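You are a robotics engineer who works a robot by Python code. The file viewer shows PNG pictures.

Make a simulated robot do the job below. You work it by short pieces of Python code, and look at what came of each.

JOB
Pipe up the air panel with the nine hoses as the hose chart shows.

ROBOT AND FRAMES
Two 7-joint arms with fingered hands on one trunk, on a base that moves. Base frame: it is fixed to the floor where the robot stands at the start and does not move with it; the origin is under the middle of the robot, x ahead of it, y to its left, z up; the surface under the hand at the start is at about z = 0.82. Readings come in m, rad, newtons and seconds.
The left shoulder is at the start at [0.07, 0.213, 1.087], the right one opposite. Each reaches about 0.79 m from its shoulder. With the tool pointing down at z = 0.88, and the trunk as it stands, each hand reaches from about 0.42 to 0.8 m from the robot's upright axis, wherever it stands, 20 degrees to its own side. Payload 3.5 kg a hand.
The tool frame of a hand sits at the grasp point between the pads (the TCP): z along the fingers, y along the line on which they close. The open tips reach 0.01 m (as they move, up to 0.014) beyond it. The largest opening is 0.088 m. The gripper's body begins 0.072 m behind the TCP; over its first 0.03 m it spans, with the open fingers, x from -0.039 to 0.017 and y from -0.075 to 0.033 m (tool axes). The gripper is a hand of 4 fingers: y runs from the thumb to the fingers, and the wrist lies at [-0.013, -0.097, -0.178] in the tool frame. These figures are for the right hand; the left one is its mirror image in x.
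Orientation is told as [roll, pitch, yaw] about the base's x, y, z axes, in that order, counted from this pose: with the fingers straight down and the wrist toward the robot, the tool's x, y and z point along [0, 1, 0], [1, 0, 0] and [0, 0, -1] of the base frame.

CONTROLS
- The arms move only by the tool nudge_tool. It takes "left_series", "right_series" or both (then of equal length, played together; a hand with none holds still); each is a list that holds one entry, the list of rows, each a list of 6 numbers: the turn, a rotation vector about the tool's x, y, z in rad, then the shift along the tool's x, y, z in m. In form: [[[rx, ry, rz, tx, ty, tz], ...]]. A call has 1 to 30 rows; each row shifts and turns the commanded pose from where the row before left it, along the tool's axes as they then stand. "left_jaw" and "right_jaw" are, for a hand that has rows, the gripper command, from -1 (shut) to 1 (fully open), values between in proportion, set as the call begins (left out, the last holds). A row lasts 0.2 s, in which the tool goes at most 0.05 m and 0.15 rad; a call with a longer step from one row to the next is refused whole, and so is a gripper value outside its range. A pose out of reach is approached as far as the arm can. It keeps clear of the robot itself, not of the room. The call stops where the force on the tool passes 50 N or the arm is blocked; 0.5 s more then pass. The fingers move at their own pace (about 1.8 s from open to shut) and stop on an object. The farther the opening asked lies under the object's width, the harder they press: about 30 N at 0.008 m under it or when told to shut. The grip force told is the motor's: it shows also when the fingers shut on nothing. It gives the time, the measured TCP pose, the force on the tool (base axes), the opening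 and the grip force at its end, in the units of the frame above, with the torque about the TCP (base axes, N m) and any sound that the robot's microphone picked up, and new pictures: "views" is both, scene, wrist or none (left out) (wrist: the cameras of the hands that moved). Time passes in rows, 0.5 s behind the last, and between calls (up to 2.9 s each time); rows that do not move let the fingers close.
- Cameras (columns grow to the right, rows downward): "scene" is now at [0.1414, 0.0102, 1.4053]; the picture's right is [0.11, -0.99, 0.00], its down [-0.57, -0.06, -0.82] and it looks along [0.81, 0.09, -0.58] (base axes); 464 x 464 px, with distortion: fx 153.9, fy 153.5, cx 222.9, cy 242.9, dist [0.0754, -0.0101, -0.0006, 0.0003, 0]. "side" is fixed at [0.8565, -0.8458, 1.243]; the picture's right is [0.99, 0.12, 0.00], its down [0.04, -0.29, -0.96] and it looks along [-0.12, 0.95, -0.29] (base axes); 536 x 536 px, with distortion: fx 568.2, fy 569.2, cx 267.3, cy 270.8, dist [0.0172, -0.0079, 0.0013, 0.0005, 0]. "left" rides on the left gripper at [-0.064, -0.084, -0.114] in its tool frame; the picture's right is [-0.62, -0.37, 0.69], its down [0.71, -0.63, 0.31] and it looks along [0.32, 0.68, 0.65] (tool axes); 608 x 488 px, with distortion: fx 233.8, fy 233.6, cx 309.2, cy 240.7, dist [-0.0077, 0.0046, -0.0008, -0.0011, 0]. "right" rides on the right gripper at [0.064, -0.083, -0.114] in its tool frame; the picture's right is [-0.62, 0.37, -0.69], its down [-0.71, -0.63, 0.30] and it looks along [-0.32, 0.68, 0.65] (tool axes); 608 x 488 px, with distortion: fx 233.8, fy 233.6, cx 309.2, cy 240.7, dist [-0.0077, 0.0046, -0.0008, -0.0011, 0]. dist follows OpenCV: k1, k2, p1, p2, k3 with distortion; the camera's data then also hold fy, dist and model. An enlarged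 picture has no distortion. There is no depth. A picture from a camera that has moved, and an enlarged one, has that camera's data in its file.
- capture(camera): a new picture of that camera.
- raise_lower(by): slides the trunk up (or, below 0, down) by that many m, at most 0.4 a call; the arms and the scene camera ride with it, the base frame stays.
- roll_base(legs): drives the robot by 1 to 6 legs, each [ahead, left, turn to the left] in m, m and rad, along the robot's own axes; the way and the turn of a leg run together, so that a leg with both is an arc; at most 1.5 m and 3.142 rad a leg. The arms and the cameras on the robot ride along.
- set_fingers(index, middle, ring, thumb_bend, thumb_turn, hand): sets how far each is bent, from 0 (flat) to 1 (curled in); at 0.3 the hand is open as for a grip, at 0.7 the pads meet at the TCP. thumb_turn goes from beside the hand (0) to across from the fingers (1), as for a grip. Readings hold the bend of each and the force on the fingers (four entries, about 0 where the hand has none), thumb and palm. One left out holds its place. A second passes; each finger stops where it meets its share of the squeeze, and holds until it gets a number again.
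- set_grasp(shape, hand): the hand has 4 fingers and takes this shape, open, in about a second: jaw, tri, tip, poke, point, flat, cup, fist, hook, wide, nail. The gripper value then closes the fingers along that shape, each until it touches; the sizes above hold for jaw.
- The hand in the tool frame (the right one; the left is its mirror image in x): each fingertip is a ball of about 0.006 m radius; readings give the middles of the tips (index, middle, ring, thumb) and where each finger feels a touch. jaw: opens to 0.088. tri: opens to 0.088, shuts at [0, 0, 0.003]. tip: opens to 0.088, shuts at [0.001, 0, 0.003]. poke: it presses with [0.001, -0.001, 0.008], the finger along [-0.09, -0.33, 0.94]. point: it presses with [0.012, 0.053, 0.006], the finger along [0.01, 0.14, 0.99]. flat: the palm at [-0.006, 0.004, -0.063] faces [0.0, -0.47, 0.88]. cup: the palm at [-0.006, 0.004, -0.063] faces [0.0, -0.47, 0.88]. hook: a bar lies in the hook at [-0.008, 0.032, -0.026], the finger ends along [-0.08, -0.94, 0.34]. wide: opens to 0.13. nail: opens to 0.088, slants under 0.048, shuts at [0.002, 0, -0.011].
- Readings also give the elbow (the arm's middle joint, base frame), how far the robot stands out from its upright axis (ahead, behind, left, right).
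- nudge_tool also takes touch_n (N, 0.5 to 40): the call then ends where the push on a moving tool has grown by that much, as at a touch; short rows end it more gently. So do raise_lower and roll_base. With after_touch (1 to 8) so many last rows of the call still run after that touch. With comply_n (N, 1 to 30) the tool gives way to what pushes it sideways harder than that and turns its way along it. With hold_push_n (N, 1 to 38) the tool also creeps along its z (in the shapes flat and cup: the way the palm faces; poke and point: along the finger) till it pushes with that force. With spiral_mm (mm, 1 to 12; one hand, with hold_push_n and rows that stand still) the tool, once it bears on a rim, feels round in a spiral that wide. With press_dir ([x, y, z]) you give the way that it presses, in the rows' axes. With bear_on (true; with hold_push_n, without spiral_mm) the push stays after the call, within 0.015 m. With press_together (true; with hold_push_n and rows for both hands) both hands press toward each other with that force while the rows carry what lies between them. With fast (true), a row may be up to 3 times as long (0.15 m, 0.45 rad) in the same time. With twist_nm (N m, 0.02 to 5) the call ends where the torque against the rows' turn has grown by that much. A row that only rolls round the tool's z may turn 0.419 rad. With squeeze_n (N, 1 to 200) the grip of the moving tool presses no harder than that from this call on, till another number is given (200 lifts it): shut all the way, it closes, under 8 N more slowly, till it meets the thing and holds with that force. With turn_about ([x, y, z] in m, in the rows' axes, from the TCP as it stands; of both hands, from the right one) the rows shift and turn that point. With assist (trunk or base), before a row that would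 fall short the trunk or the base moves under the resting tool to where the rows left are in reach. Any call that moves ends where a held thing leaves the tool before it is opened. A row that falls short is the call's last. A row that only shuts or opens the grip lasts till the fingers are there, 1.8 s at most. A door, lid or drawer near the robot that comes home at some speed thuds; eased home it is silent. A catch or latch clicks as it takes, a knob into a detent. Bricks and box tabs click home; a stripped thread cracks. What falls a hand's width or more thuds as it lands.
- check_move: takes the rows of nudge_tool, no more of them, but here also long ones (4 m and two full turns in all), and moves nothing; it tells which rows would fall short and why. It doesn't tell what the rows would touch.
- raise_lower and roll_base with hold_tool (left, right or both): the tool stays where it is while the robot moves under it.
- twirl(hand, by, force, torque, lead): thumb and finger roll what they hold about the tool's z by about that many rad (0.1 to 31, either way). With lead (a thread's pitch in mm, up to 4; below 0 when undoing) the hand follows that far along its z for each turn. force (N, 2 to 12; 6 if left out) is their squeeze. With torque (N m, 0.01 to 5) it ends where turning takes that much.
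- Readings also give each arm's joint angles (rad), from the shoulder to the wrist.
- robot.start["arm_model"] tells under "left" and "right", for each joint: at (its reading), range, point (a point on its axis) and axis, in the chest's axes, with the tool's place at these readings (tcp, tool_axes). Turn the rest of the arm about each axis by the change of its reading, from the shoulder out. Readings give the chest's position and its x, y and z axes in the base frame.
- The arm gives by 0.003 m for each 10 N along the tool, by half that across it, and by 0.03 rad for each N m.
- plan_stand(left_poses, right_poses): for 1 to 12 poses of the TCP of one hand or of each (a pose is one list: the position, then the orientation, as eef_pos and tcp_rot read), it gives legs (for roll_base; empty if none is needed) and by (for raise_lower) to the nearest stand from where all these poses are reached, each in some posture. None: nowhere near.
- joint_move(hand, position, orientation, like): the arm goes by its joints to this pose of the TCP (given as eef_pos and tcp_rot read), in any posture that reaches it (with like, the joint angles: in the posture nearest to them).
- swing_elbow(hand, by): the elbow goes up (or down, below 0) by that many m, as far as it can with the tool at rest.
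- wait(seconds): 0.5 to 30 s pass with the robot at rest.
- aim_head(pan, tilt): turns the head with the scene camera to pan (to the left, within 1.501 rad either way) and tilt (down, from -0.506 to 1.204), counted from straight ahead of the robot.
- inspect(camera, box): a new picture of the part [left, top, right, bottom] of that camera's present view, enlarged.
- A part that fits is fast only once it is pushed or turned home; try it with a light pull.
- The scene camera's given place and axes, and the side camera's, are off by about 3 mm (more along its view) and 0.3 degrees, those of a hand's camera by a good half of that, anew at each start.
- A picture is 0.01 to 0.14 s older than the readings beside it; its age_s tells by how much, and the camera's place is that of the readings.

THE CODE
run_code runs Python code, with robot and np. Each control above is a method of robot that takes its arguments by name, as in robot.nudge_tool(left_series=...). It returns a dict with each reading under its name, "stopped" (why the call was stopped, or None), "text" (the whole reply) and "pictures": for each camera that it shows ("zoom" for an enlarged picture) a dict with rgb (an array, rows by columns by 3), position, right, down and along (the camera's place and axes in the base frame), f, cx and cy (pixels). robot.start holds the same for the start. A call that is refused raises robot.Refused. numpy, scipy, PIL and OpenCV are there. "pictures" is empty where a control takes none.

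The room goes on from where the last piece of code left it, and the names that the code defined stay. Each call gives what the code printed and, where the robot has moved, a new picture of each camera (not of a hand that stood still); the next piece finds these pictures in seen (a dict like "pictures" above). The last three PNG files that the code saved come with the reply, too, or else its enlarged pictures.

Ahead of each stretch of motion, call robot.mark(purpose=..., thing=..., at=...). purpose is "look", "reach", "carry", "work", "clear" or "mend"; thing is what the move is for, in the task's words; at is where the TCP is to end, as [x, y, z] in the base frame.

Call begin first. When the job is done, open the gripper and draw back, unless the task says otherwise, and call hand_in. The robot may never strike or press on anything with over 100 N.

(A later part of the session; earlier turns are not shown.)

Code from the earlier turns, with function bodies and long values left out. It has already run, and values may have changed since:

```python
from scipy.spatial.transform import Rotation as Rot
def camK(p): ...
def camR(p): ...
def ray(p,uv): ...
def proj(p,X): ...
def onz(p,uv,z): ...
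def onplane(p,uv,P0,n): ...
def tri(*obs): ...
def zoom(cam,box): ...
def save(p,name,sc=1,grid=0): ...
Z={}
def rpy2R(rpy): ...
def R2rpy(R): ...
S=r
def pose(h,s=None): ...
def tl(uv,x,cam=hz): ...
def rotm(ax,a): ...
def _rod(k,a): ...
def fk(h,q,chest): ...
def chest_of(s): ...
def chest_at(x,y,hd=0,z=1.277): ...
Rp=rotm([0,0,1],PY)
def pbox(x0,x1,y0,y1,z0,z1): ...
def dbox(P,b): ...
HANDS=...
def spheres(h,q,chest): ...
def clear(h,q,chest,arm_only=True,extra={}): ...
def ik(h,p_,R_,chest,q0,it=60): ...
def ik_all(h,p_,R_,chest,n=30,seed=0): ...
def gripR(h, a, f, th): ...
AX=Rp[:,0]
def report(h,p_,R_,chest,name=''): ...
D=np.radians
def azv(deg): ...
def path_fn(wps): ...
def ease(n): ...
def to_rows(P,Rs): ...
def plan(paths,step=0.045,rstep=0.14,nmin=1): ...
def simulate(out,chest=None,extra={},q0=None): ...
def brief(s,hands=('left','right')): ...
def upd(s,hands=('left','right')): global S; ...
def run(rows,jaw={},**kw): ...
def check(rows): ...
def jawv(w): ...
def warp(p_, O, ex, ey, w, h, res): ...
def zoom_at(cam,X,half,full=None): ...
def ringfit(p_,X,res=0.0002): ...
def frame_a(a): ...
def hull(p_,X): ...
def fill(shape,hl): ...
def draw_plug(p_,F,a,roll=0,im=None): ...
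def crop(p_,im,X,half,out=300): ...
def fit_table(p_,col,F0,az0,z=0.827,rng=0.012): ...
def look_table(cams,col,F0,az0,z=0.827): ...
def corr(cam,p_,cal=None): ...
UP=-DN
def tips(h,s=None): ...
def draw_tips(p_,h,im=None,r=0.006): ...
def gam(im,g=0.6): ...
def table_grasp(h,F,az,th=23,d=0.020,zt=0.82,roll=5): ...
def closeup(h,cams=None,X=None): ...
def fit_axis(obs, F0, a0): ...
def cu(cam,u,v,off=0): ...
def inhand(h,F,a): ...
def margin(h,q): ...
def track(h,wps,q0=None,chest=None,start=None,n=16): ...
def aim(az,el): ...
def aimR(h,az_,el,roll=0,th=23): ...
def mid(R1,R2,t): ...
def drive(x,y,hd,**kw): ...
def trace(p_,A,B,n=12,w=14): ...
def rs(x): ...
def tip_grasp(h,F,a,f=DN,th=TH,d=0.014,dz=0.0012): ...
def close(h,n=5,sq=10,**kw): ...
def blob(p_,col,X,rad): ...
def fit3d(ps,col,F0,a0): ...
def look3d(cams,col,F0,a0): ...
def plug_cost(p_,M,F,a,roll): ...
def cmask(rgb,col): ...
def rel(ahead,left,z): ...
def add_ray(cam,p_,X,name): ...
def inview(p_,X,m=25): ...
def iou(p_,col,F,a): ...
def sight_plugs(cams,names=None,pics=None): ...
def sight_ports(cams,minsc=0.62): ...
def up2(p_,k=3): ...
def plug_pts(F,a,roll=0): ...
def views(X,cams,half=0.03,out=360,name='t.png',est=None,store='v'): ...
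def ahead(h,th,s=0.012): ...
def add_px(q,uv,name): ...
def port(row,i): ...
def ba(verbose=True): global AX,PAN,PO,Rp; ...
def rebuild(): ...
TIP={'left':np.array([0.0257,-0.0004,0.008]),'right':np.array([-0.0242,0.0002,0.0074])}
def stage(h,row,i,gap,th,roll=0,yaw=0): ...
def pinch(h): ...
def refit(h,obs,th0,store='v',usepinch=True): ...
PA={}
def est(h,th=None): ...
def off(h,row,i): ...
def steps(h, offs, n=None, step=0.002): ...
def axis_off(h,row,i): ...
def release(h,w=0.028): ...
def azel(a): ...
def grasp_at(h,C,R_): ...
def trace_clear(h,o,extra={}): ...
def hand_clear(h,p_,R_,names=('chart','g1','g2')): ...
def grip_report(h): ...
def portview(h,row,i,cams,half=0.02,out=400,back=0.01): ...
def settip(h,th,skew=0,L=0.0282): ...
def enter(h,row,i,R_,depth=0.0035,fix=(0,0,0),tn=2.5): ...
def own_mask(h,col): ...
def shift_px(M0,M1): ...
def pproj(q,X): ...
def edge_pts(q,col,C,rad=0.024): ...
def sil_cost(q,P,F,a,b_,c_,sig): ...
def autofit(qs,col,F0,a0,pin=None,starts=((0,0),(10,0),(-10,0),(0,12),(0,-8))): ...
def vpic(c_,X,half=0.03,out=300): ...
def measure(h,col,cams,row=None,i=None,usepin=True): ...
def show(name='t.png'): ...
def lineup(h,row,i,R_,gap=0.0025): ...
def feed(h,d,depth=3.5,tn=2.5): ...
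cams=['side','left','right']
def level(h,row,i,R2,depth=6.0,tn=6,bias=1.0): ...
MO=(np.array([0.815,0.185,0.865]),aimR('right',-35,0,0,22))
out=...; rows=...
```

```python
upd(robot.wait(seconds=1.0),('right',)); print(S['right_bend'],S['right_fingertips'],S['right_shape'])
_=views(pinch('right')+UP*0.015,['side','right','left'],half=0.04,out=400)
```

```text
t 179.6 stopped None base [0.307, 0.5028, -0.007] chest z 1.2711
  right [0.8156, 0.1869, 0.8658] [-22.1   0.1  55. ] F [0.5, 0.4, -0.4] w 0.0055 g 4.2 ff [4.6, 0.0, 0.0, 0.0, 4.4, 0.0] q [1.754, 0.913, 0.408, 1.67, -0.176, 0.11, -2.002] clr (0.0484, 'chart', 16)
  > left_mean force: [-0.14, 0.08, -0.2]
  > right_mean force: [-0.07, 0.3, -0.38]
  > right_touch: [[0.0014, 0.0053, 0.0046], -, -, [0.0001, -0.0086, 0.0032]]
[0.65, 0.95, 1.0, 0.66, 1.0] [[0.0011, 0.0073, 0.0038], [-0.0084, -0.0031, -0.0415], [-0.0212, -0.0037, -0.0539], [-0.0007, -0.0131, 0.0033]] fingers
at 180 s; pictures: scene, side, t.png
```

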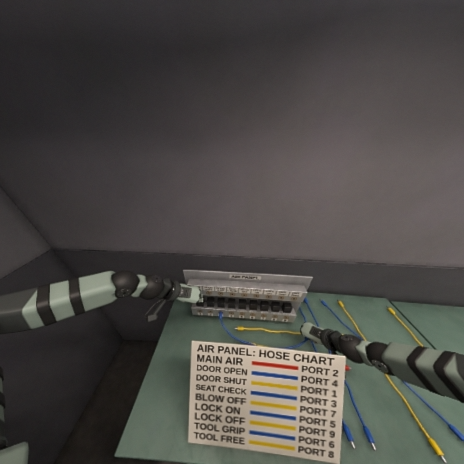

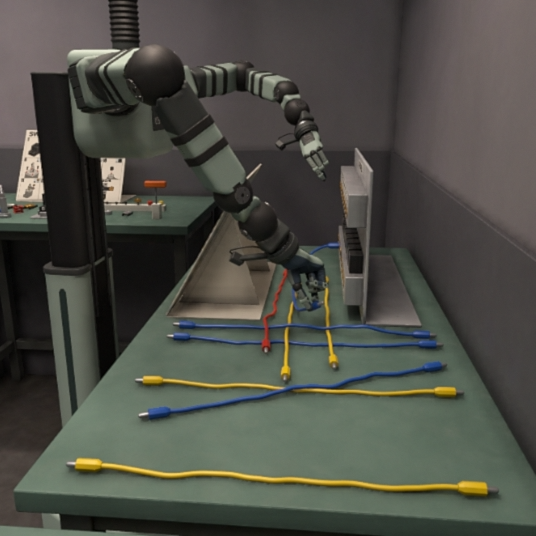

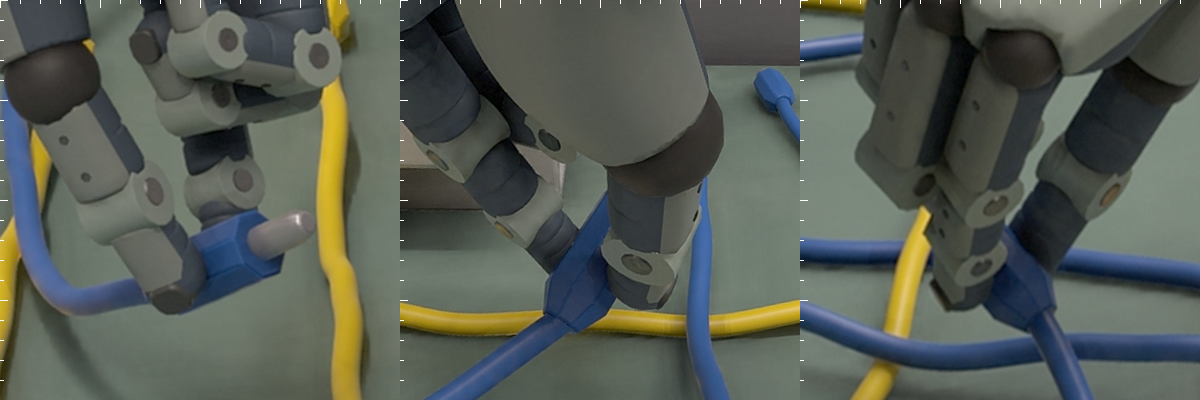

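```python
r=upd(robot.set_fingers(middle=0.74,hand='right'),('right',)); print(S['right_bend'],S['right_fingertips'])
_=views(pinch('right')+UP*0.012,['side','right','left'],half=0.04,out=400)
```

```text
t 180.8 stopped None base [0.307, 0.5028, -0.007] chest z 1.2711
  right [0.8156, 0.1869, 0.8658] [-22.1   0.1  55. ] F [-0.6, 0.9, 0.2] w 0.0056 g 4.4 ff [4.7, 0.1, 0.0, 0.0, 4.5, 0.0] q [1.754, 0.913, 0.408, 1.67, -0.176, 0.11, -2.002] clr (0.0484, 'chart', 16)
  > left_mean force: [-0.02, -0.12, -0.08]
  > right_mean force: [-0.01, 0.21, 0.0]
  > right_touch: [[0.0011, 0.004, 0.0036], -, -, [-0.0012, -0.0081, 0.0035]]
[0.65, 0.92, 1.0, 0.66, 1.0] [[0.0011, 0.0073, 0.0038], [-0.0084, -0.0033, -0.0392], [-0.0212, -0.0037, -0.0539], [-0.0016, -0.0121, 0.0028]]
at 181 s; pictures: scene, side, t.png
```

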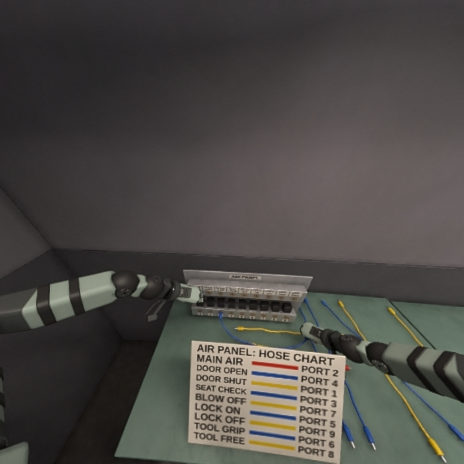

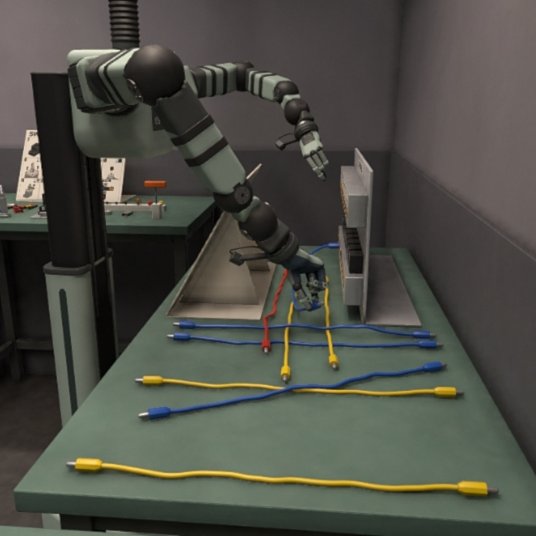

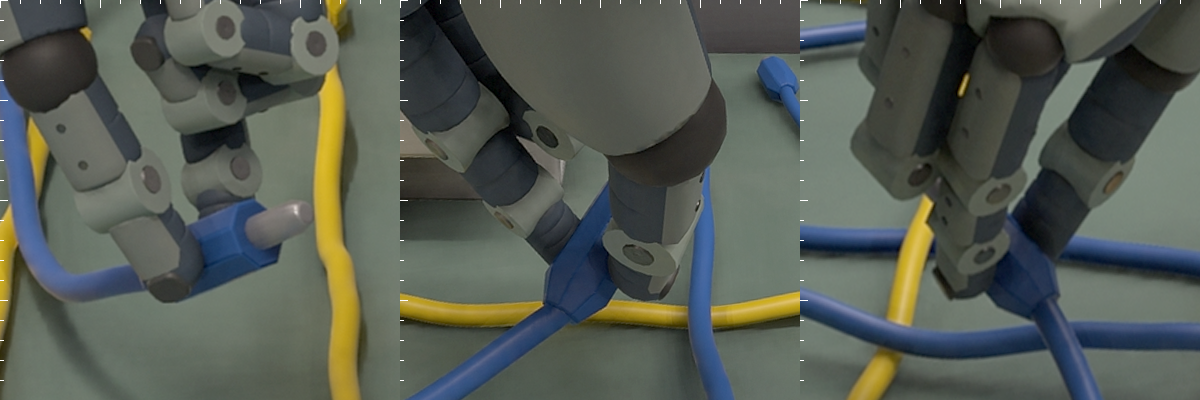

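```python
gp,gR=grasp_at('right',np.array([0.815,0.195,0.8285]),aimR('right',-55,0,0,12))
rows,out=plan({'right':[(gp,gR)]},step=0.008,rstep=0.08); run(rows,touch_n=3)
release('right',0.03)
rows,out=plan({'right':[(gp+UP*0.04,gR)]},step=0.02); run(rows)
upd(robot.set_grasp(shape='tri',hand='right'),('right',))
res=look_table(['right','side'],'b',np.array([0.823,0.183,0.827]),-60)
```

```text
t 182.9 stopped None base [0.307, 0.5028, -0.007] chest z 1.2711
  right [0.8134, 0.1953, 0.8325] [-12.   -0.2  35. ] F [-0.3, -0.5, -0.9] w 0.0054 g 4.3 ff [5.1, 0.0, 0.0, 0.1, 4.9, 0.1] q [1.623, 0.857, 0.52, 1.611, -0.084, 0.239, -1.606] clr (0.0338, 'chart', 14)
  > right_touch: [[0.0, 0.0066, 0.0043], -, -, [-0.0019, -0.007, 0.003]]
  > right joints allow a turn about the tool's z of: [2.094, -3.491]
t 184.7 stopped None base [0.307, 0.5028, -0.007] chest z 1.2711
  right [0.8133, 0.1951, 0.8325] [-12.   -0.2  35. ] F [-0.5, 0.3, 0.7] w 0.0304 g 0.1 ff [0.0, 0.0, 0.0, 0.0, 0.0, 0.0] q [1.623, 0.857, 0.52, 1.611, -0.086, 0.239, -1.606] clr (0.0338, 'chart', 14)
  > left_mean force: [0.0, 0.09, 0.07]
  > right_mean force: [0.07, 0.03, 0.17]
  > right joints allow a turn about the tool's z of: [2.094, -3.491]
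t 185.6 stopped None base [0.307, 0.5028, -0.007] chest z 1.2711
  right [0.8159, 0.1949, 0.871] [-12.   -0.2  35. ] F [-0.9, -0.2, 0.4] w 0.0304 g 0.0 ff [0.0, 0.1, 0.0, 0.0, 0.0, 0.0] q [1.77, 0.904, 0.494, 1.712, 0.007, 0.237, -1.592] clr (0.0344, 'chart', 16)
  > right joints allow a turn about the tool's z of: [1.396, -3.316]
t 186.5 stopped None base [0.307, 0.5028, -0.007] chest z 1.2711
  right [0.8158, 0.195, 0.871] [-12.   -0.2  35. ] F [1.4, -0.3, -0.1] w 0.0848 g 0.0 ff [0.1, 0.1, 0.0, 0.0, 0.0, 0.0] q [1.77, 0.904, 0.494, 1.712, 0.005, 0.237, -1.592] clr (0.0342, 'chart', 16)
right [0.8157 0.1813 0.827 ] az -65.9 cost -440
side [0.8153 0.1839 0.827 ] az -66.1 cost -166
at 187 s; pictures: scene, right, side, t.png
```

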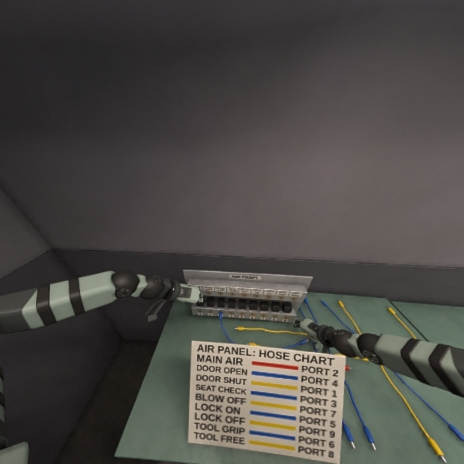

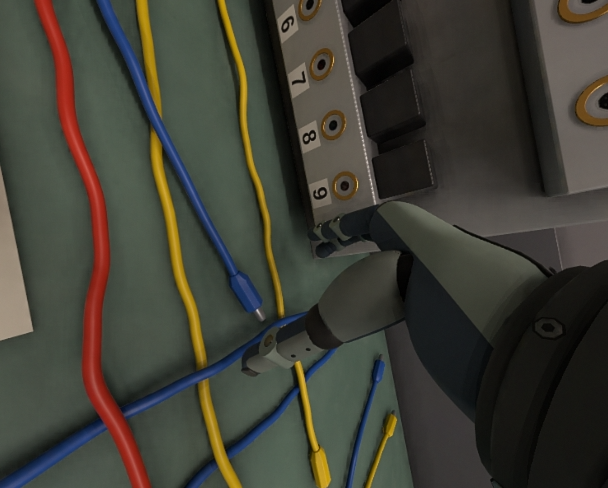

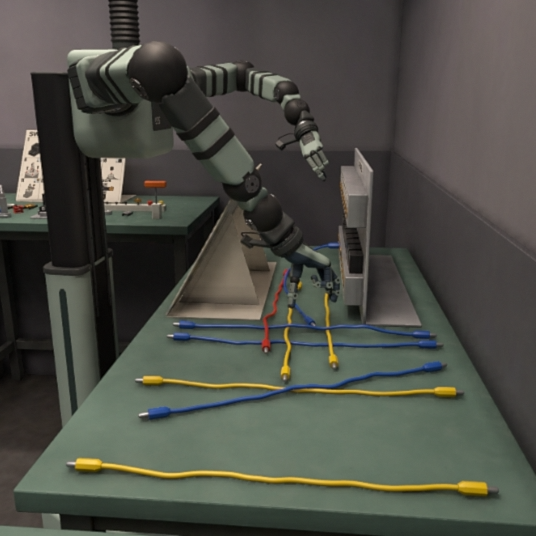

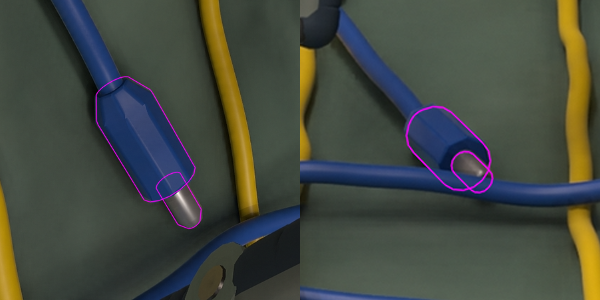

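```python
def tri_grasp(h,F,az_,th=13,d=0.0148,roll=3,zi=0.8275):
    R_=aimR(h,az_,0,roll,th); sx=1 if h=='right' else -1; a=azv(az_)
    c_=R_@np.array([0,0,0.003]); idx=R_@np.array([0.0066*sx,0.014,0.003])
    p_=np.array(F)-a*d-c_; p_[2]=zi-idx[2]; return p_,R_
F=np.array([0.8156,0.1818,0.827]); az=-66
gp,gR=tri_grasp('right',F,az)
robot.mark(purpose='reach',thing='free plug of the blue hose',at=list(gp))
rows,out=plan({'right':[(gp+UP*0.02,gR)]},step=0.004,nmin=6); simulate(out); run(rows,{'right':jawv(0.024)})
rows,out=plan({'right':[(gp,gR)]},step=0.004); run(rows,touch_n=2)
print(tips('right')[[0,1,3]])
def grip_report(h):
    T=np.array(S[h+'_fingertips'])[[0,1,3]]; t=S.get(h+'_touch') or [None]*4
    print(' tips',(T*1000).round(1).tolist(),'touch',[None if t[k] is None else (np.array(t[k])*1000).round(1).tolist() for k in (0,1,3)])
close('right',n=4,sq=7); grip_report('right')
_=views(F,['side','right','left'],half=0.03,out=400)
```

```text
sim right n 8 err 0.0001 clear (0.0171, 'chart', 14) limit margin 0.78 q [ 1.66  0.89  0.54  1.73 -0.05  0.46 -1.48]
 arm-arm 0.383
t 188.7 stopped None base [0.307, 0.5028, -0.007] chest z 1.2711
  right [0.8095, 0.1954, 0.8505] [-12.9  -2.6  24.4] F [0.6, -0.4, 0.4] w 0.0244 g 0.0 ff [0.1, 0.1, 0.1, 0.0, 0.0, 0.0] q [1.674, 0.892, 0.524, 1.745, -0.042, 0.457, -1.482] clr (0.0177, 'chart', 14)
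  > right joints allow a turn about the tool's z of: [1.222, -3.491]
t 190.3 stopped None base [0.307, 0.5028, -0.007] chest z 1.2711
  right [0.808, 0.196, 0.8329] [-13.1  -2.9  23.9] F [-0.4, -0.4, -1.0] w 0.0246 g 0.2 ff [0.0, 0.0, 0.0, 0.0, 0.0, 0.0] q [1.604, 0.86, 0.525, 1.695, -0.101, 0.471, -1.48] clr (0.0173, 'chart', 14)
  > right joints allow a turn about the tool's z of: [3.316, -3.491]
[[0.822  0.2088 0.8289]
 [0.8268 0.1965 0.8326]
 [0.7922 0.1884 0.8304]]
t 192.2 stopped None base [0.307, 0.5028, -0.007] chest z 1.2711
  right [0.8078, 0.1959, 0.8331] [-13.1  -2.9  23.9] F [0.9, -0.2, -0.1] w 0.0113 g 6.6 ff [2.5, 3.2, 0.1, 0.0, 5.5, 0.1] q [1.604, 0.86, 0.525, 1.696, -0.101, 0.471, -1.482] clr (0.0171, 'chart', 14)
  > left_mean force: [0.09, -0.07, 0.07]
  > right_mean force: [-0.11, 0.21, 0.44]
  > right_touch: [[0.0068, 0.0075, 0.0034], [-0.007, 0.006, 0.004], -, [0.0012, -0.0064, 0.0035]]
  > right joints allow a turn about the tool's z of: [3.316, -3.491]
 tips [[6.9, 11.5, 2.8], [-7.8, 10.7, 3.1], [-0.2, -10.8, 2.2]] touch [[6.8, 7.5, 3.4], [-7.0, 6.0, 4.0], [1.2, -6.4, 3.5]]
at 192 s; pictures: scene, right, side, t.png
```

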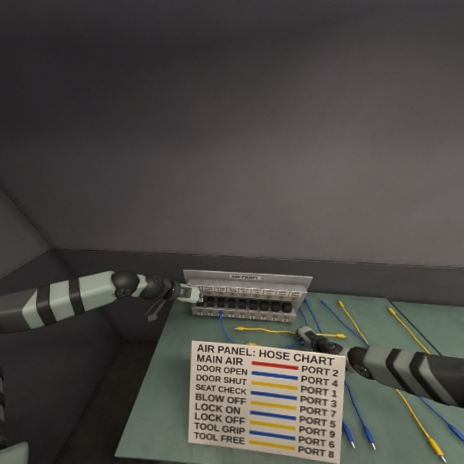

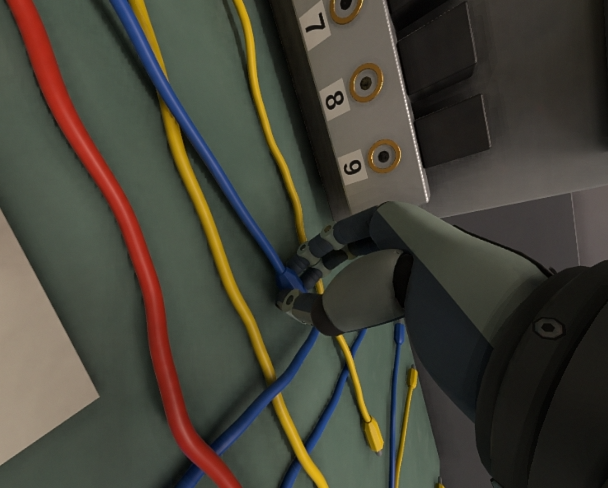

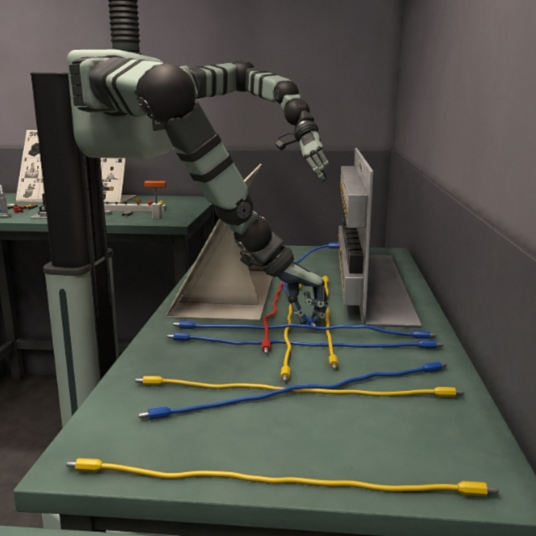

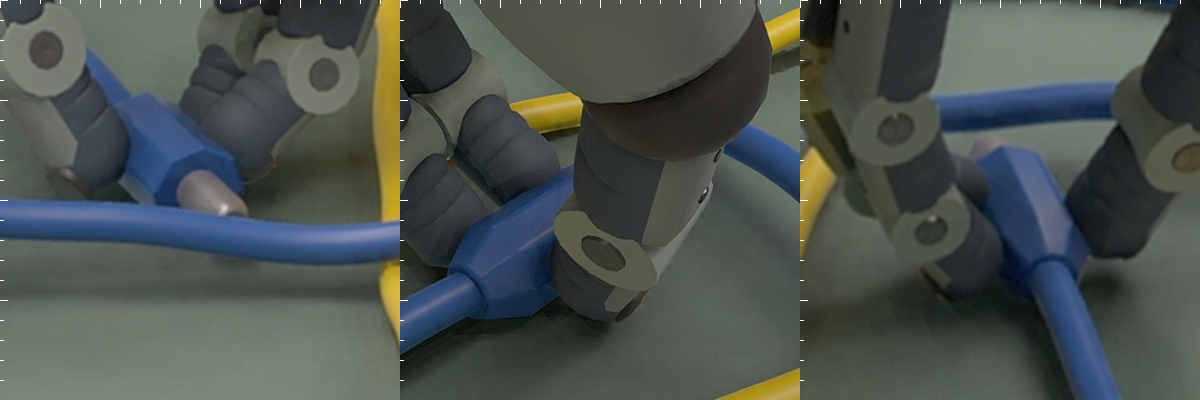

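```python
def pinch(h):
    T=tips(h)
    return T[[0,3]].mean(0) if S[h+'_shape']=='tip' else (T[3]+T[[0,1]].mean(0))/2
def settip(h,th,skew=0,L=0.0288):
    a=np.array([np.cos(D(th))*(1 if h=='left' else -1),np.sin(D(skew)),np.sin(D(th))]); PA[h]=a/np.linalg.norm(a); p_,R_=pose(h); TIP[h]=R_.T@(pinch(h)-p_)+PA[h]*L+np.array([0,0,0.001])
settip('right',12)
SR=stage('right','U',4,0.007,18,-3)
robot.mark(purpose='carry',thing='blue hose to SEAT CHECK',at=list(port('U',4)-AX*0.015))
p_,R_=pose('right')
rows,out=plan({'right':[(p_+UP*0.03,R_),(np.array([0.818,0.25,0.925]),mid(R_,SR[1],0.7)),(np.array([0.826,0.39,1.01]),SR[1]),SR]},step=0.03,rstep=0.12); simulate(out); trace_clear('right',out['right'])
run(rows,{'right':-1},squeeze_n=9); grip_report('right')
for k in range(2): d=measure('right','b',cams,'U',4)
show()
```

```text
sim right n 26 err 0.0002 clear (0.0154, 'chart', 16) limit margin 0.63 q [ 2.05  0.23  0.74  1.66  0.17 -0.21 -1.7 ]
 arm-arm 0.055
right 17ch14 17ch14 16ch15 15ch16 16ch16 18ch16 20ch16 23ch16 25ch16 28ch16 31ch16 34ch16 34up23 32up23 30up23 30up23 29up23 26up25 25up25 24up25 23up25 22up25 20up25 19up25 18up25 17up25 17up25
t 198.7 stopped None base [0.307, 0.5028, -0.007] chest z 1.2766
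  right [0.8288, 0.5099, 1.0313] [-18.    2.8  91.6] F [0.1, -0.1, 1.0] w 0.0099 g 8.8 ff [2.7, 3.7, 0.1, 0.0, 6.1, 0.0] q [2.061, 0.225, 0.712, 1.679, 0.133, -0.188, -1.688] clr (0.1062, 'plate', 16)
  > right_touch: [[0.0067, 0.0052, 0.0037], [-0.0071, 0.0059, 0.0038], -, [0.0006, -0.0067, 0.0042]]
  > right joints allow a turn about the tool's z of: [2.094, -1.396]
 tips [[7.3, 9.6, 2.6], [-7.8, 10.7, 3.1], [-1.0, -10.5, 2.6]] touch [[6.7, 5.2, 3.7], [-7.1, 5.9, 3.8], [0.6, -6.7, 4.2]]
right F_tool [-15.8   1.4   7.5] tip_tool [-29.6   3.9   8.3] theta 3.3  skew 10.3
  score -85 pinch behind front 15.5
tip to port (in, left, up) mm [-6.4  2.8  1. ] plug yaw 11.1 pitch 13.9
right F_tool [-15.2  -3.    5.7] tip_tool [-28.4  -7.7   5.5] theta -0.9  skew -19.3
  score -41 pinch behind front 14.7
tip to port (in, left, up) mm [-8.4 -8.6  3.9] plug yaw -19.7 pitch 18.8
at 200 s; pictures: scene, right, side, t.png
```

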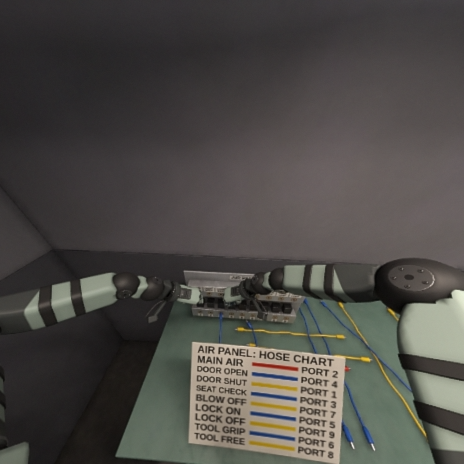

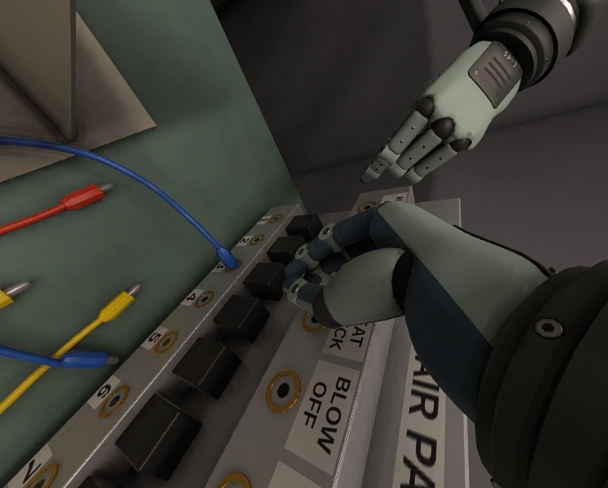

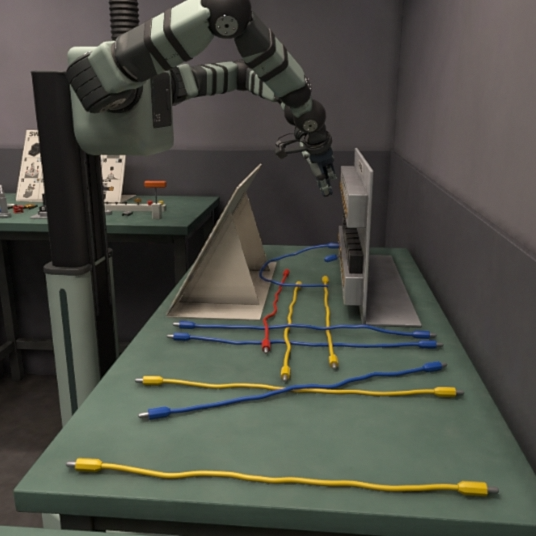

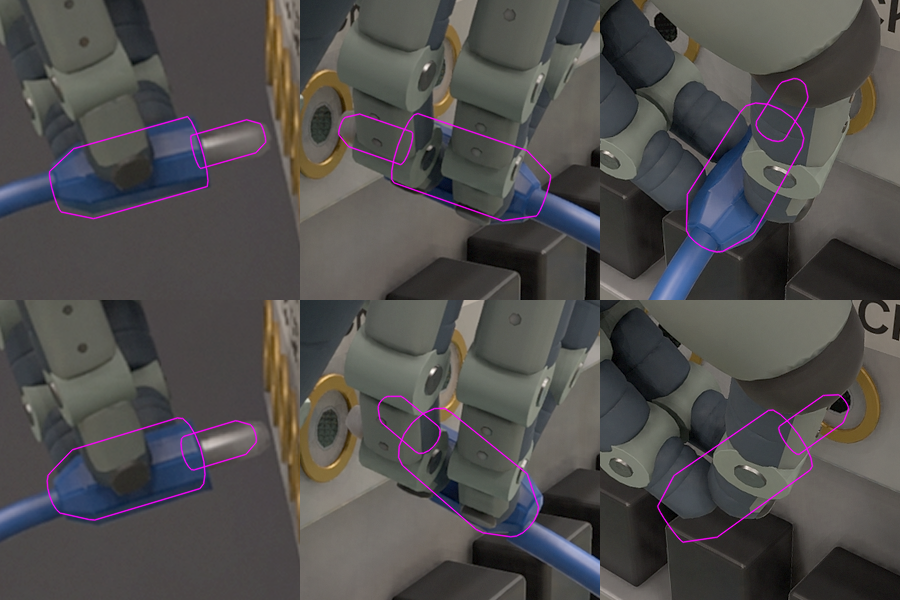

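```python
upd(robot.wait(seconds=1.0),('right',))
_=views(np.array([0.82,0.47,0.835]),['side','left','right','scene'],half=0.06,out=360)
save(gam(robot.capture(camera='left')['pictures']['left']['rgb'],0.7),'t2.png')
```

```text
t 203.0 stopped None base [0.307, 0.5028, -0.007] chest z 1.2766
  right [0.829, 0.5101, 1.0315] [-18.    2.8  91.6] F [0.5, 0.4, -0.3] w 0.0001 g 8.8 ff [0.0, 0.1, 0.0, 0.1, 0.0, 0.0] q [2.061, 0.225, 0.712, 1.679, 0.133, -0.19, -1.688] clr (0.1061, 'plate', 16)
  > left_mean force: [0.35, 0.3, 0.0]
  > right_mean force: [0.15, 0.15, 0.09]
at 205 s; pictures: scene, right, side, t.png, t2.png
```

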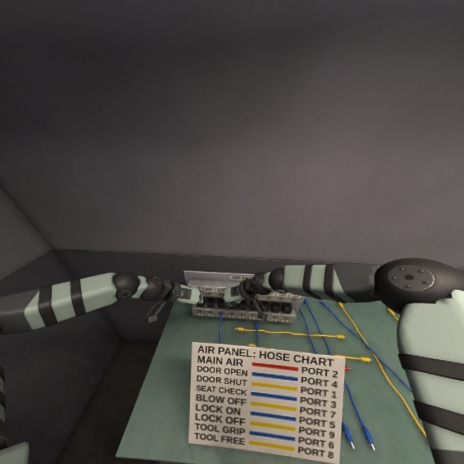

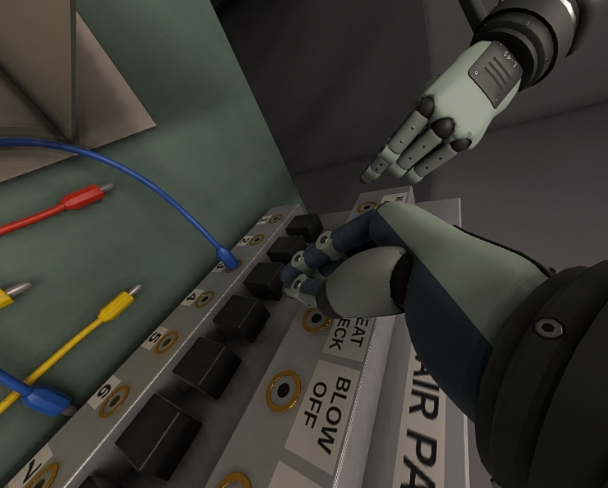

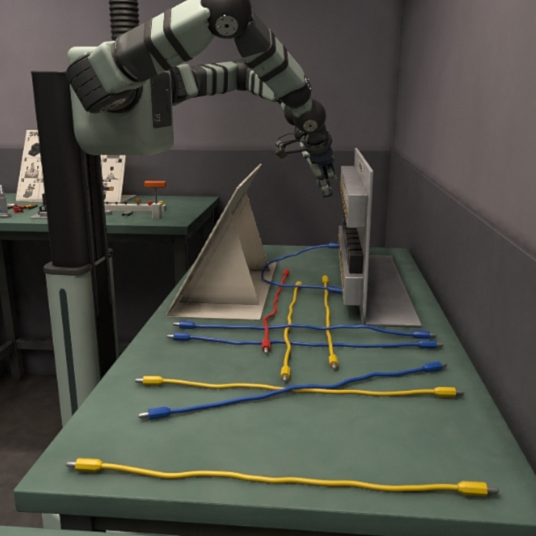

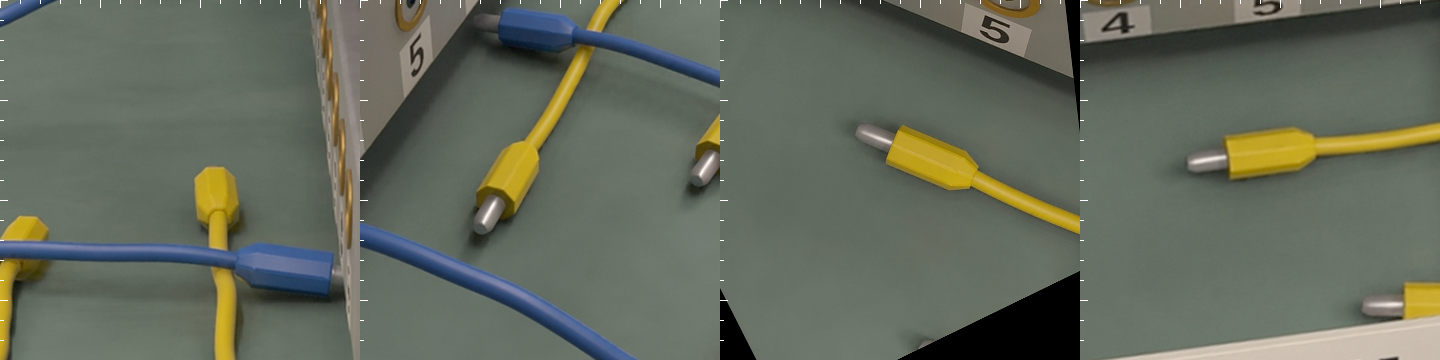

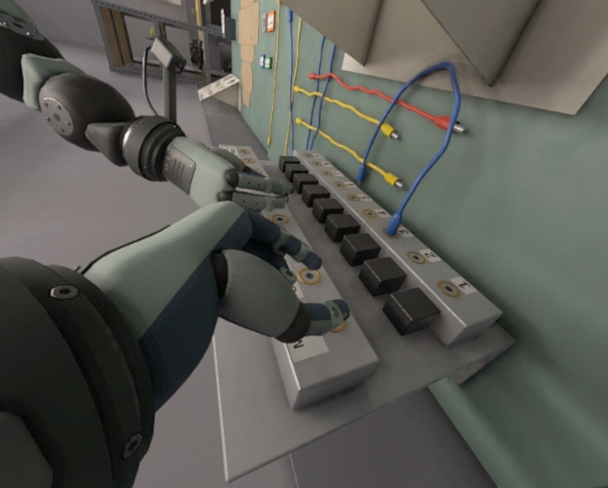

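```python
Fb,ab,e=fit_axis([(Z['v_side'],(237,261),-0.0298),(Z['v_side'],(331,274),0.0),(Z['v_left'],(215,37),-0.0298),(Z['v_left'],(140,27),0.0)],np.array([0.87,0.40,0.828]),azv(0))
print(Fb,azel(ab),e)
print(onplane(Z['v_left'],(290,55),[0,0,0.832],UP),onplane(Z['v_left'],(355,78),[0,0,0.834],UP))
Rs_=aimR('right',-5,0,0,5); R2=aimR('right',-20,0,0,5)
rows,out=plan({'right':[(np.array([0.815,0.43,0.93]),Rs_),(np.array([0.815,0.405,0.86]),Rs_),(np.array([0.815,0.405,0.8335]),Rs_)]},step=0.03); simulate(out); trace_clear('right',out['right'])
```

```text
[0.8703 0.391  0.8291] (2.6, -7.2) 1.2492276482756053
[0.8103 0.3878 0.832 ] [0.7831 0.3938 0.834 ]
 sim right n 10 err 0.0002 clear (0.0165, 'up', 25) limit margin 0.63 q [ 1.54  0.35  0.57  1.31 -0.08 -0.34 -1.84]
 arm-arm 0.057
right 16up25 18up25 20up25 22up25 22up23 20up23 19up17 20up17 23lo25 19lo23 19lo23
at 205 s; pictures: none, as the robot has not moved
```

```python
robot.mark(purpose='mend',thing='fallen end of the blue hose',at=[0.816,0.26,0.833])
rows,out=plan({'right':[(np.array([0.814,0.43,0.93]),Rs_),(np.array([0.813,0.391,0.865]),Rs_),(np.array([0.813,0.39,0.8335]),Rs_)]},step=0.025)
run(rows,{'right':jawv(0.03)})
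rows,out=plan({'right':[(np.array([0.816,0.26,0.8325]),R2)]},step=0.005); run(rows,touch_n=5)
p_,R_=pose('right'); rows,out=plan({'right':[(p_+UP*0.035,R_)]},step=0.015); run(rows)
_=views(np.array([0.84,0.27,0.835]),['side','left','right'],half=0.07,out=400)
```

```text
t 208.7 stopped None base [0.307, 0.5028, -0.007] chest z 1.2765
  right [0.8152, 0.3912, 0.833] [-5.3  0.3 85. ] F [0.1, -1.2, -0.7] w 0.0281 g 0.0 ff [0.0, 0.1, 0.0, 0.0, 0.0, 0.0] q [1.559, 0.379, 0.548, 1.325, -0.103, -0.34, -1.85] clr (0.0306, 'chart', 11)
  > right joints allow a turn about the tool's z of: [3.84, -2.967]
t 215.0 stopped None base [0.307, 0.5028, -0.007] chest z 1.2758
  right [0.8166, 0.2581, 0.8322] [-4.5 -0.2 70.3] F [-0.6, 0.2, 0.4] w 0.0282 g 0.1 ff [0.0, 0.1, 0.0, 0.0, 0.1, 0.0] q [1.571, 0.663, 0.496, 1.332, -0.157, -0.368, -1.847] clr (0.0369, 'chart', 12)
  > right joints allow a turn about the tool's z of: [3.142, -2.967]
t 216.4 stopped None base [0.307, 0.5028, -0.007] chest z 1.2704
  right [0.8153, 0.259, 0.8674] [-4.6 -0.2 70.2] F [0.5, -0.4, -0.3] w 0.0277 g 0.0 ff [0.0, 0.0, 0.0, 0.1, 0.1, 0.0] q [1.712, 0.71, 0.473, 1.459, -0.087, -0.36, -1.848] clr (0.0481, 'chart', 13)
  > right joints allow a turn about the tool's z of: [3.316, -2.793]
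at 216 s; pictures: scene, right, side, t.png
```

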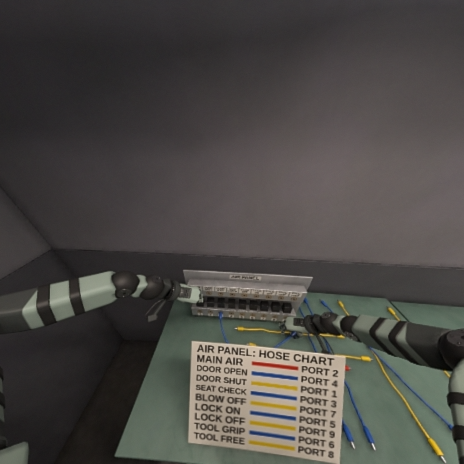

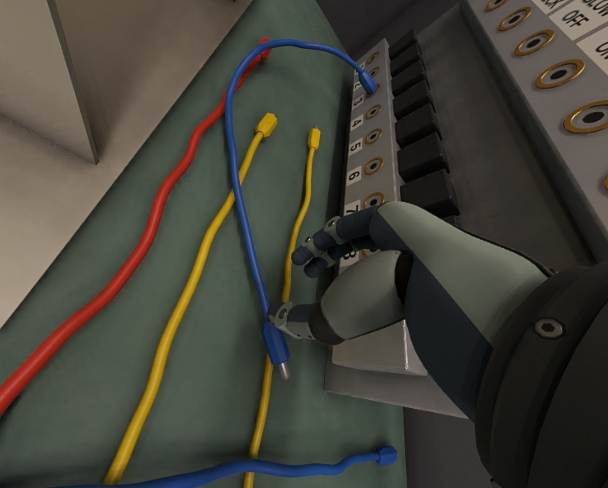

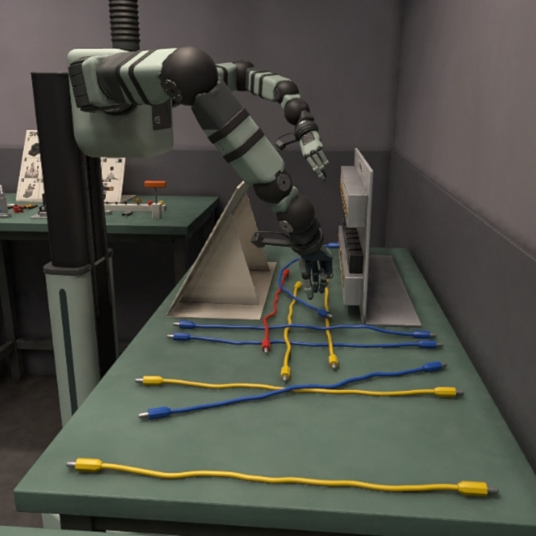

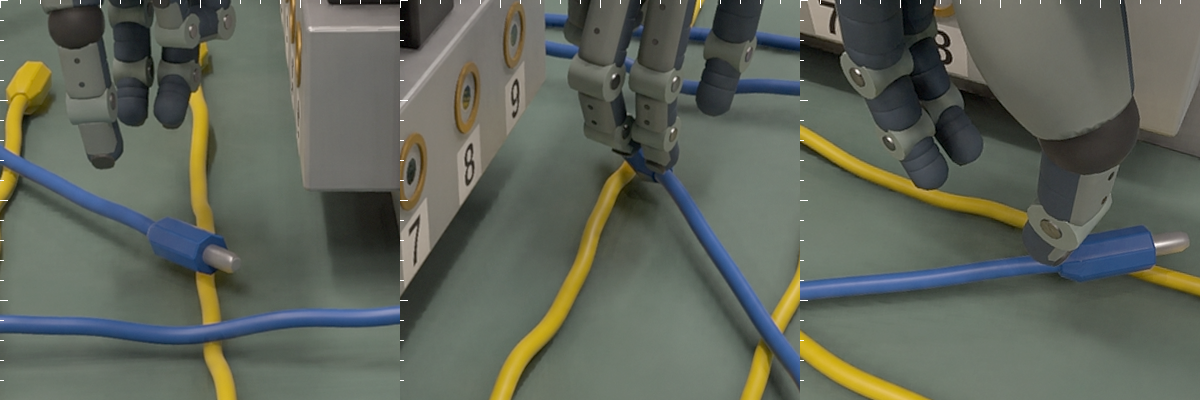

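```python
p=robot.capture(camera='scene'); q=robot.capture(camera='side')
from PIL import Image
Image.fromarray(p['pictures']['scene']['rgb']).resize((928,928)).save('a.png')
Image.fromarray(q['pictures']['side']['rgb']).resize((1072,1072)).save('b.png')
```

```text
camK (p)
camR (p)
ray (p, uv)
proj (p, X)
onz (p, uv, z)
onplane (p, uv, P0, n)
tri (*obs)
zoom (cam, box)
save (p, name, sc=1, grid=0)
rpy2R (rpy)
R2rpy (R)
pose (h, s=None)
tl (uv, x, cam={'position': array([ 0.8565, -0.8458,  1.243 ]), 'right': array([0.9924, 0.1229, 0.    ]), 'down': array([ 0.0354, -0.2858, -0.9576]), 'along': array([-0.1177,  0.9504, -0.288 ]), 'f': 2347.2, 'cx': 896.4, 'cy': 497.9, 'age_s': 0.112, 'rgb': array([[[16, 15, 13],
        [15, 14, 13],
        [15, 14, 12],
        ...,
        [58, 55, 55],
        [58, 56, 56],
        [58, 55, 56]],

       [[22, 22, 19],
        [19, 19, 17],
        [20, 20, 17],
        ...,
        [59, 56, 56],
        [59, 56, 55],
        [59, 56, 56]],

       [[27, 28, 24],
        [27, 27, 23],
        [26, 26, 22],
        ...,
        [59, 56, 56],
        [59, 56, 56],
        [61, 57, 56]],

       ...,

       [[16, 16, 15],
        [16, 16, 15],
        [15, 15, 15],
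        ...,
        [44, 41, 37],
        [43, 40, 37],
        [44, 41, 37]],

       [[16, 15, 14],
        [17, 17, 16],
        [15, 14, 14],
        ...,
        [43, 40, 37],
        [44, 41, 37],
        [44, 41, 37]],

       [[17, 16, 14],
        [17, 16, 15],
        [16, 15, 15],
        ...,
        [45, 42, 39],
        [45, 42, 38],
        [44, 42, 37]]], shape=(536, 536, 3), dtype=uint8)})
rotm (ax, a)
_rod (k, a)
fk (h, q, chest)
chest_of (s)
chest_at (x, y, hd=0, z=1.277)
pbox (x0, x1, y0, y1, z0, z1)
dbox (P, b)
spheres (h, q, chest)
clear (h, q, chest, arm_only=True, extra={})
ik (h, p_, R_, chest, q0, it=60)
ik_all (h, p_, R_, chest, n=30, seed=0)
gripR (h, a, f, th)
port (row, i)
report (h, p_, R_, chest, name='')
azv (deg)
path_fn (wps)
ease (n)
to_rows (P, Rs)
plan (paths, step=0.045, rstep=0.14, nmin=1)
simulate (out, chest=None, extra={}, q0=None)
brief (s, hands=('left', 'right'))
upd (s, hands=('left', 'right'))
run (rows, jaw={}, **kw)
check (rows)
jawv (w)
warp (p_, O, ex, ey, w, h, res)
zoom_at (cam, X, half, full=None)
ringfit (p_, X, res=0.0002)
frame_a (a)
plug_pts (F, a, roll=0)
hull (p_, X)
fill (shape, hl)
cmask (rgb, col)
draw_plug (p_, F, a, roll=0, im=None)
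crop (p_, im, X, half, out=300)
plug_cost (p_, M, F, a, roll)
fit_table (p_, col, F0, az0, z=0.827, rng=0.012)
look_table (cams, col, F0, az0, z=0.827)
corr (cam, p_, cal=None)
f (x)
table_grasp (h, F, az, th=23, d=0.02, zt=0.82, roll=5)
tips (h, s=None)
draw_tips (p_, h, im=None, r=0.006)
gam (im, g=0.6)
close (h, n=5, sq=10, **kw)
closeup (h, cams=None, X=None)
fit_axis (obs, F0, a0)
cu (cam, u, v, off=0)
inhand (h, F, a)
margin (h, q)
track (h, wps, q0=None, chest=None, start=None, n=16)
aim (az, el)
aimR (h, az_, el, roll=0, th=23)
mid (R1, R2, t)
drive (x, y, hd, **kw)
trace (p_, A, B, n=12, w=14)
rs (x)
tip_grasp (h, F, a, f=array([ 0.,  0., -1.]), th=32, d=0.014, dz=0.0012)
blob (p_, col, X, rad)
fit3d (ps, col, F0, a0)
look3d (cams, col, F0, a0)
rel (ahead, left, z)
add_ray (cam, p_, X, name)
inview (p_, X, m=25)
iou (p_, col, F, a)
sight_plugs (cams, names=None, pics=None)
sight_ports (cams, minsc=0.62)
up2 (p_, k=3)
views (X, cams, half=0.03, out=360, name='t.png', est=None, store='v')
ahead (h, th, s=0.012)
add_px (q, uv, name)
ba (verbose=True)
rebuild ()
stage (h, row, i, gap, th, roll=0, yaw=0)
est (h, th=None)
pinch (h)
refit (h, obs, th0, store='v', usepinch=True)
off (h, row, i)
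steps (h, offs, n=None, step=0.002)
axis_off (h, row, i)
release (h, w=0.028)
azel (a)
grasp_at (h, C, R_)
trace_clear (h, o, extra={})
hand_clear (h, p_, R_, names=('chart', 'g1', 'g2'))
grip_report (h)
portview (h, row, i, cams, half=0.02, out=400, back=0.01)
settip (h, th, skew=0, L=0.0288)
enter (h, row, i, R_, depth=0.0035, fix=(0, 0, 0), tn=2.5)
own_mask (h, col)
shift_px (M0, M1)
pproj (q, X)
edge_pts (q, col, C, rad=0.024)
sil_cost (q, P, F, a, b_, c_, sig)
autofit (qs, col, F0, a0, pin=None, starts=((0, 0), (10, 0), (-10, 0), (0, 12), (0, -8)))
vpic (c_, X, half=0.03, out=300)
measure (h, col, cams, row=None, i=None, usepin=True)
show (name='t.png')
lineup (h, row, i, R_, gap=0.0025)
feed (h, d, depth=3.5, tn=2.5)
level (h, row, i, R2, depth=6.0, tn=6, bias=1.0)
at 216 s; pictures: a.png, b.png
```

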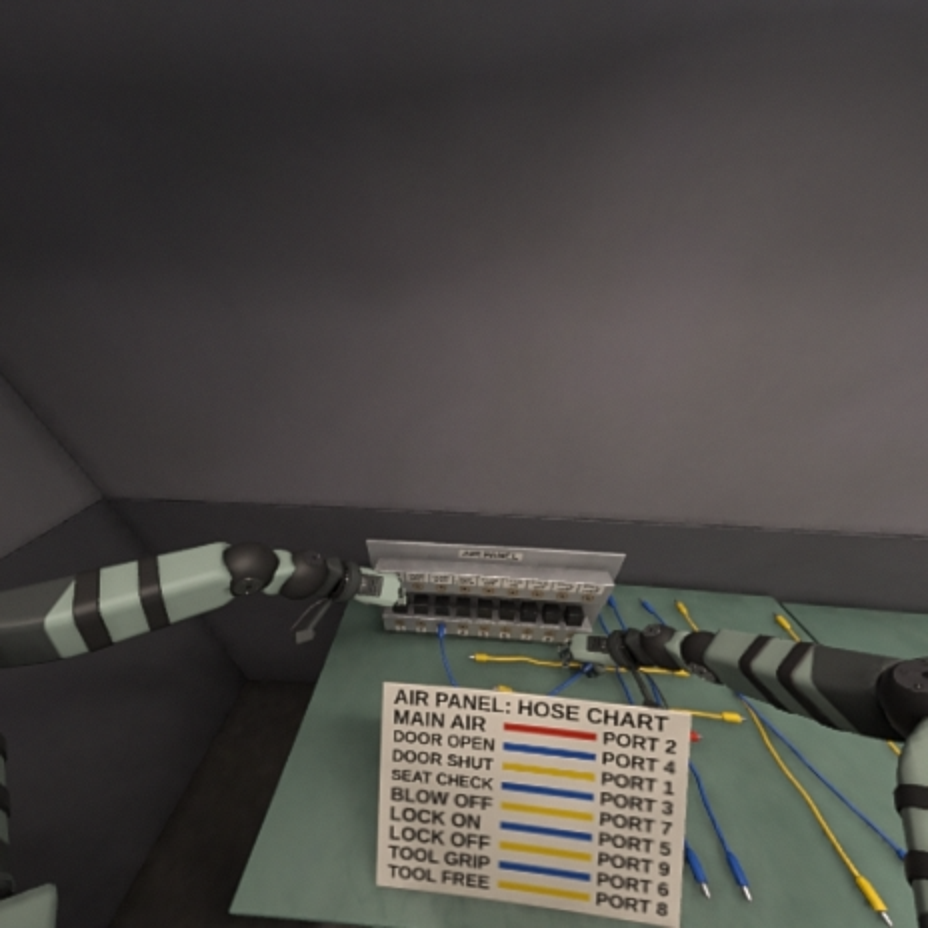

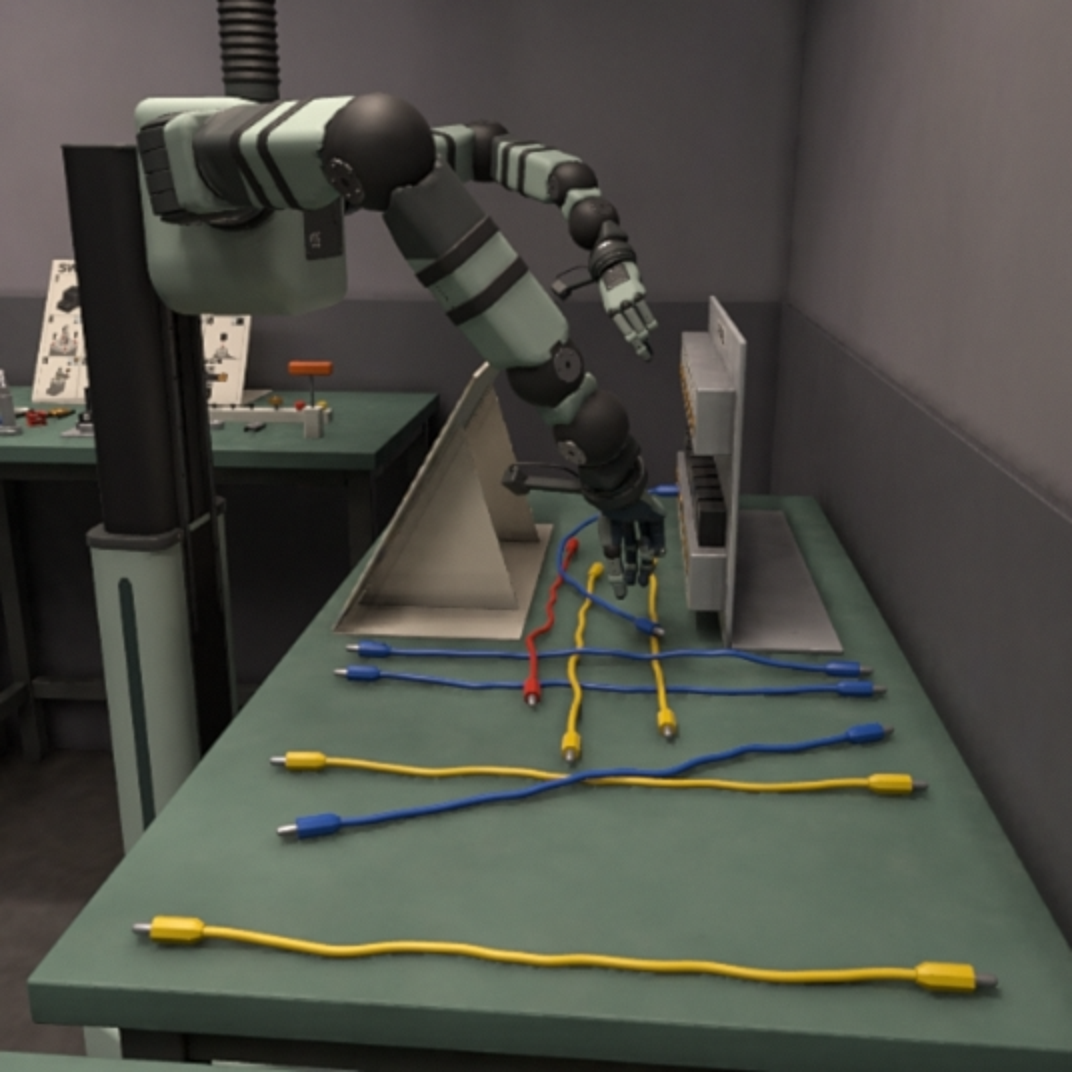

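```python
obs=[(Z['v_side'],(236,264),.014),(Z['v_side'],(212,253),0),(Z['v_side'],(152,231),-.0298),(Z['v_right'],(387,241),.014),(Z['v_right'],(352,247),0),(Z['v_right'],(262,262),-.0298)]
F,a,e=fit_axis(obs,np.array([0.85,0.2,0.832]),azv(-55)); print(F,azel(a),e)
im=views(F-a*0.008,['side','right','scene','left'],half=0.03,out=400,est=(F,a))
print(HANDS)
```

```text
[0.8442 0.2171 0.8348] (-48.9, -0.0) 1.8231864765000856
[[-0.013  -0.05   -0.115   0.037 ]
 [-0.013  -0.072  -0.145   0.03  ]
 [ 0.069  -0.085  -0.116   0.017 ]
 [ 0.04   -0.07   -0.115   0.01  ]
 [-0.025   0.     -0.085   0.015 ]
 [ 0.005   0.     -0.085   0.015 ]
 [-0.027   0.03   -0.071   0.011 ]
 [ 0.009   0.03   -0.071   0.011 ]
 [-0.0245  0.017  -0.034   0.0075]
 [-0.023  -0.004  -0.042   0.0075]
 [ 0.     -0.025  -0.055   0.014 ]
 [ 0.007   0.04   -0.03    0.008 ]
 [-0.008   0.04   -0.03    0.008 ]]
at 216 s; pictures: t.png
```

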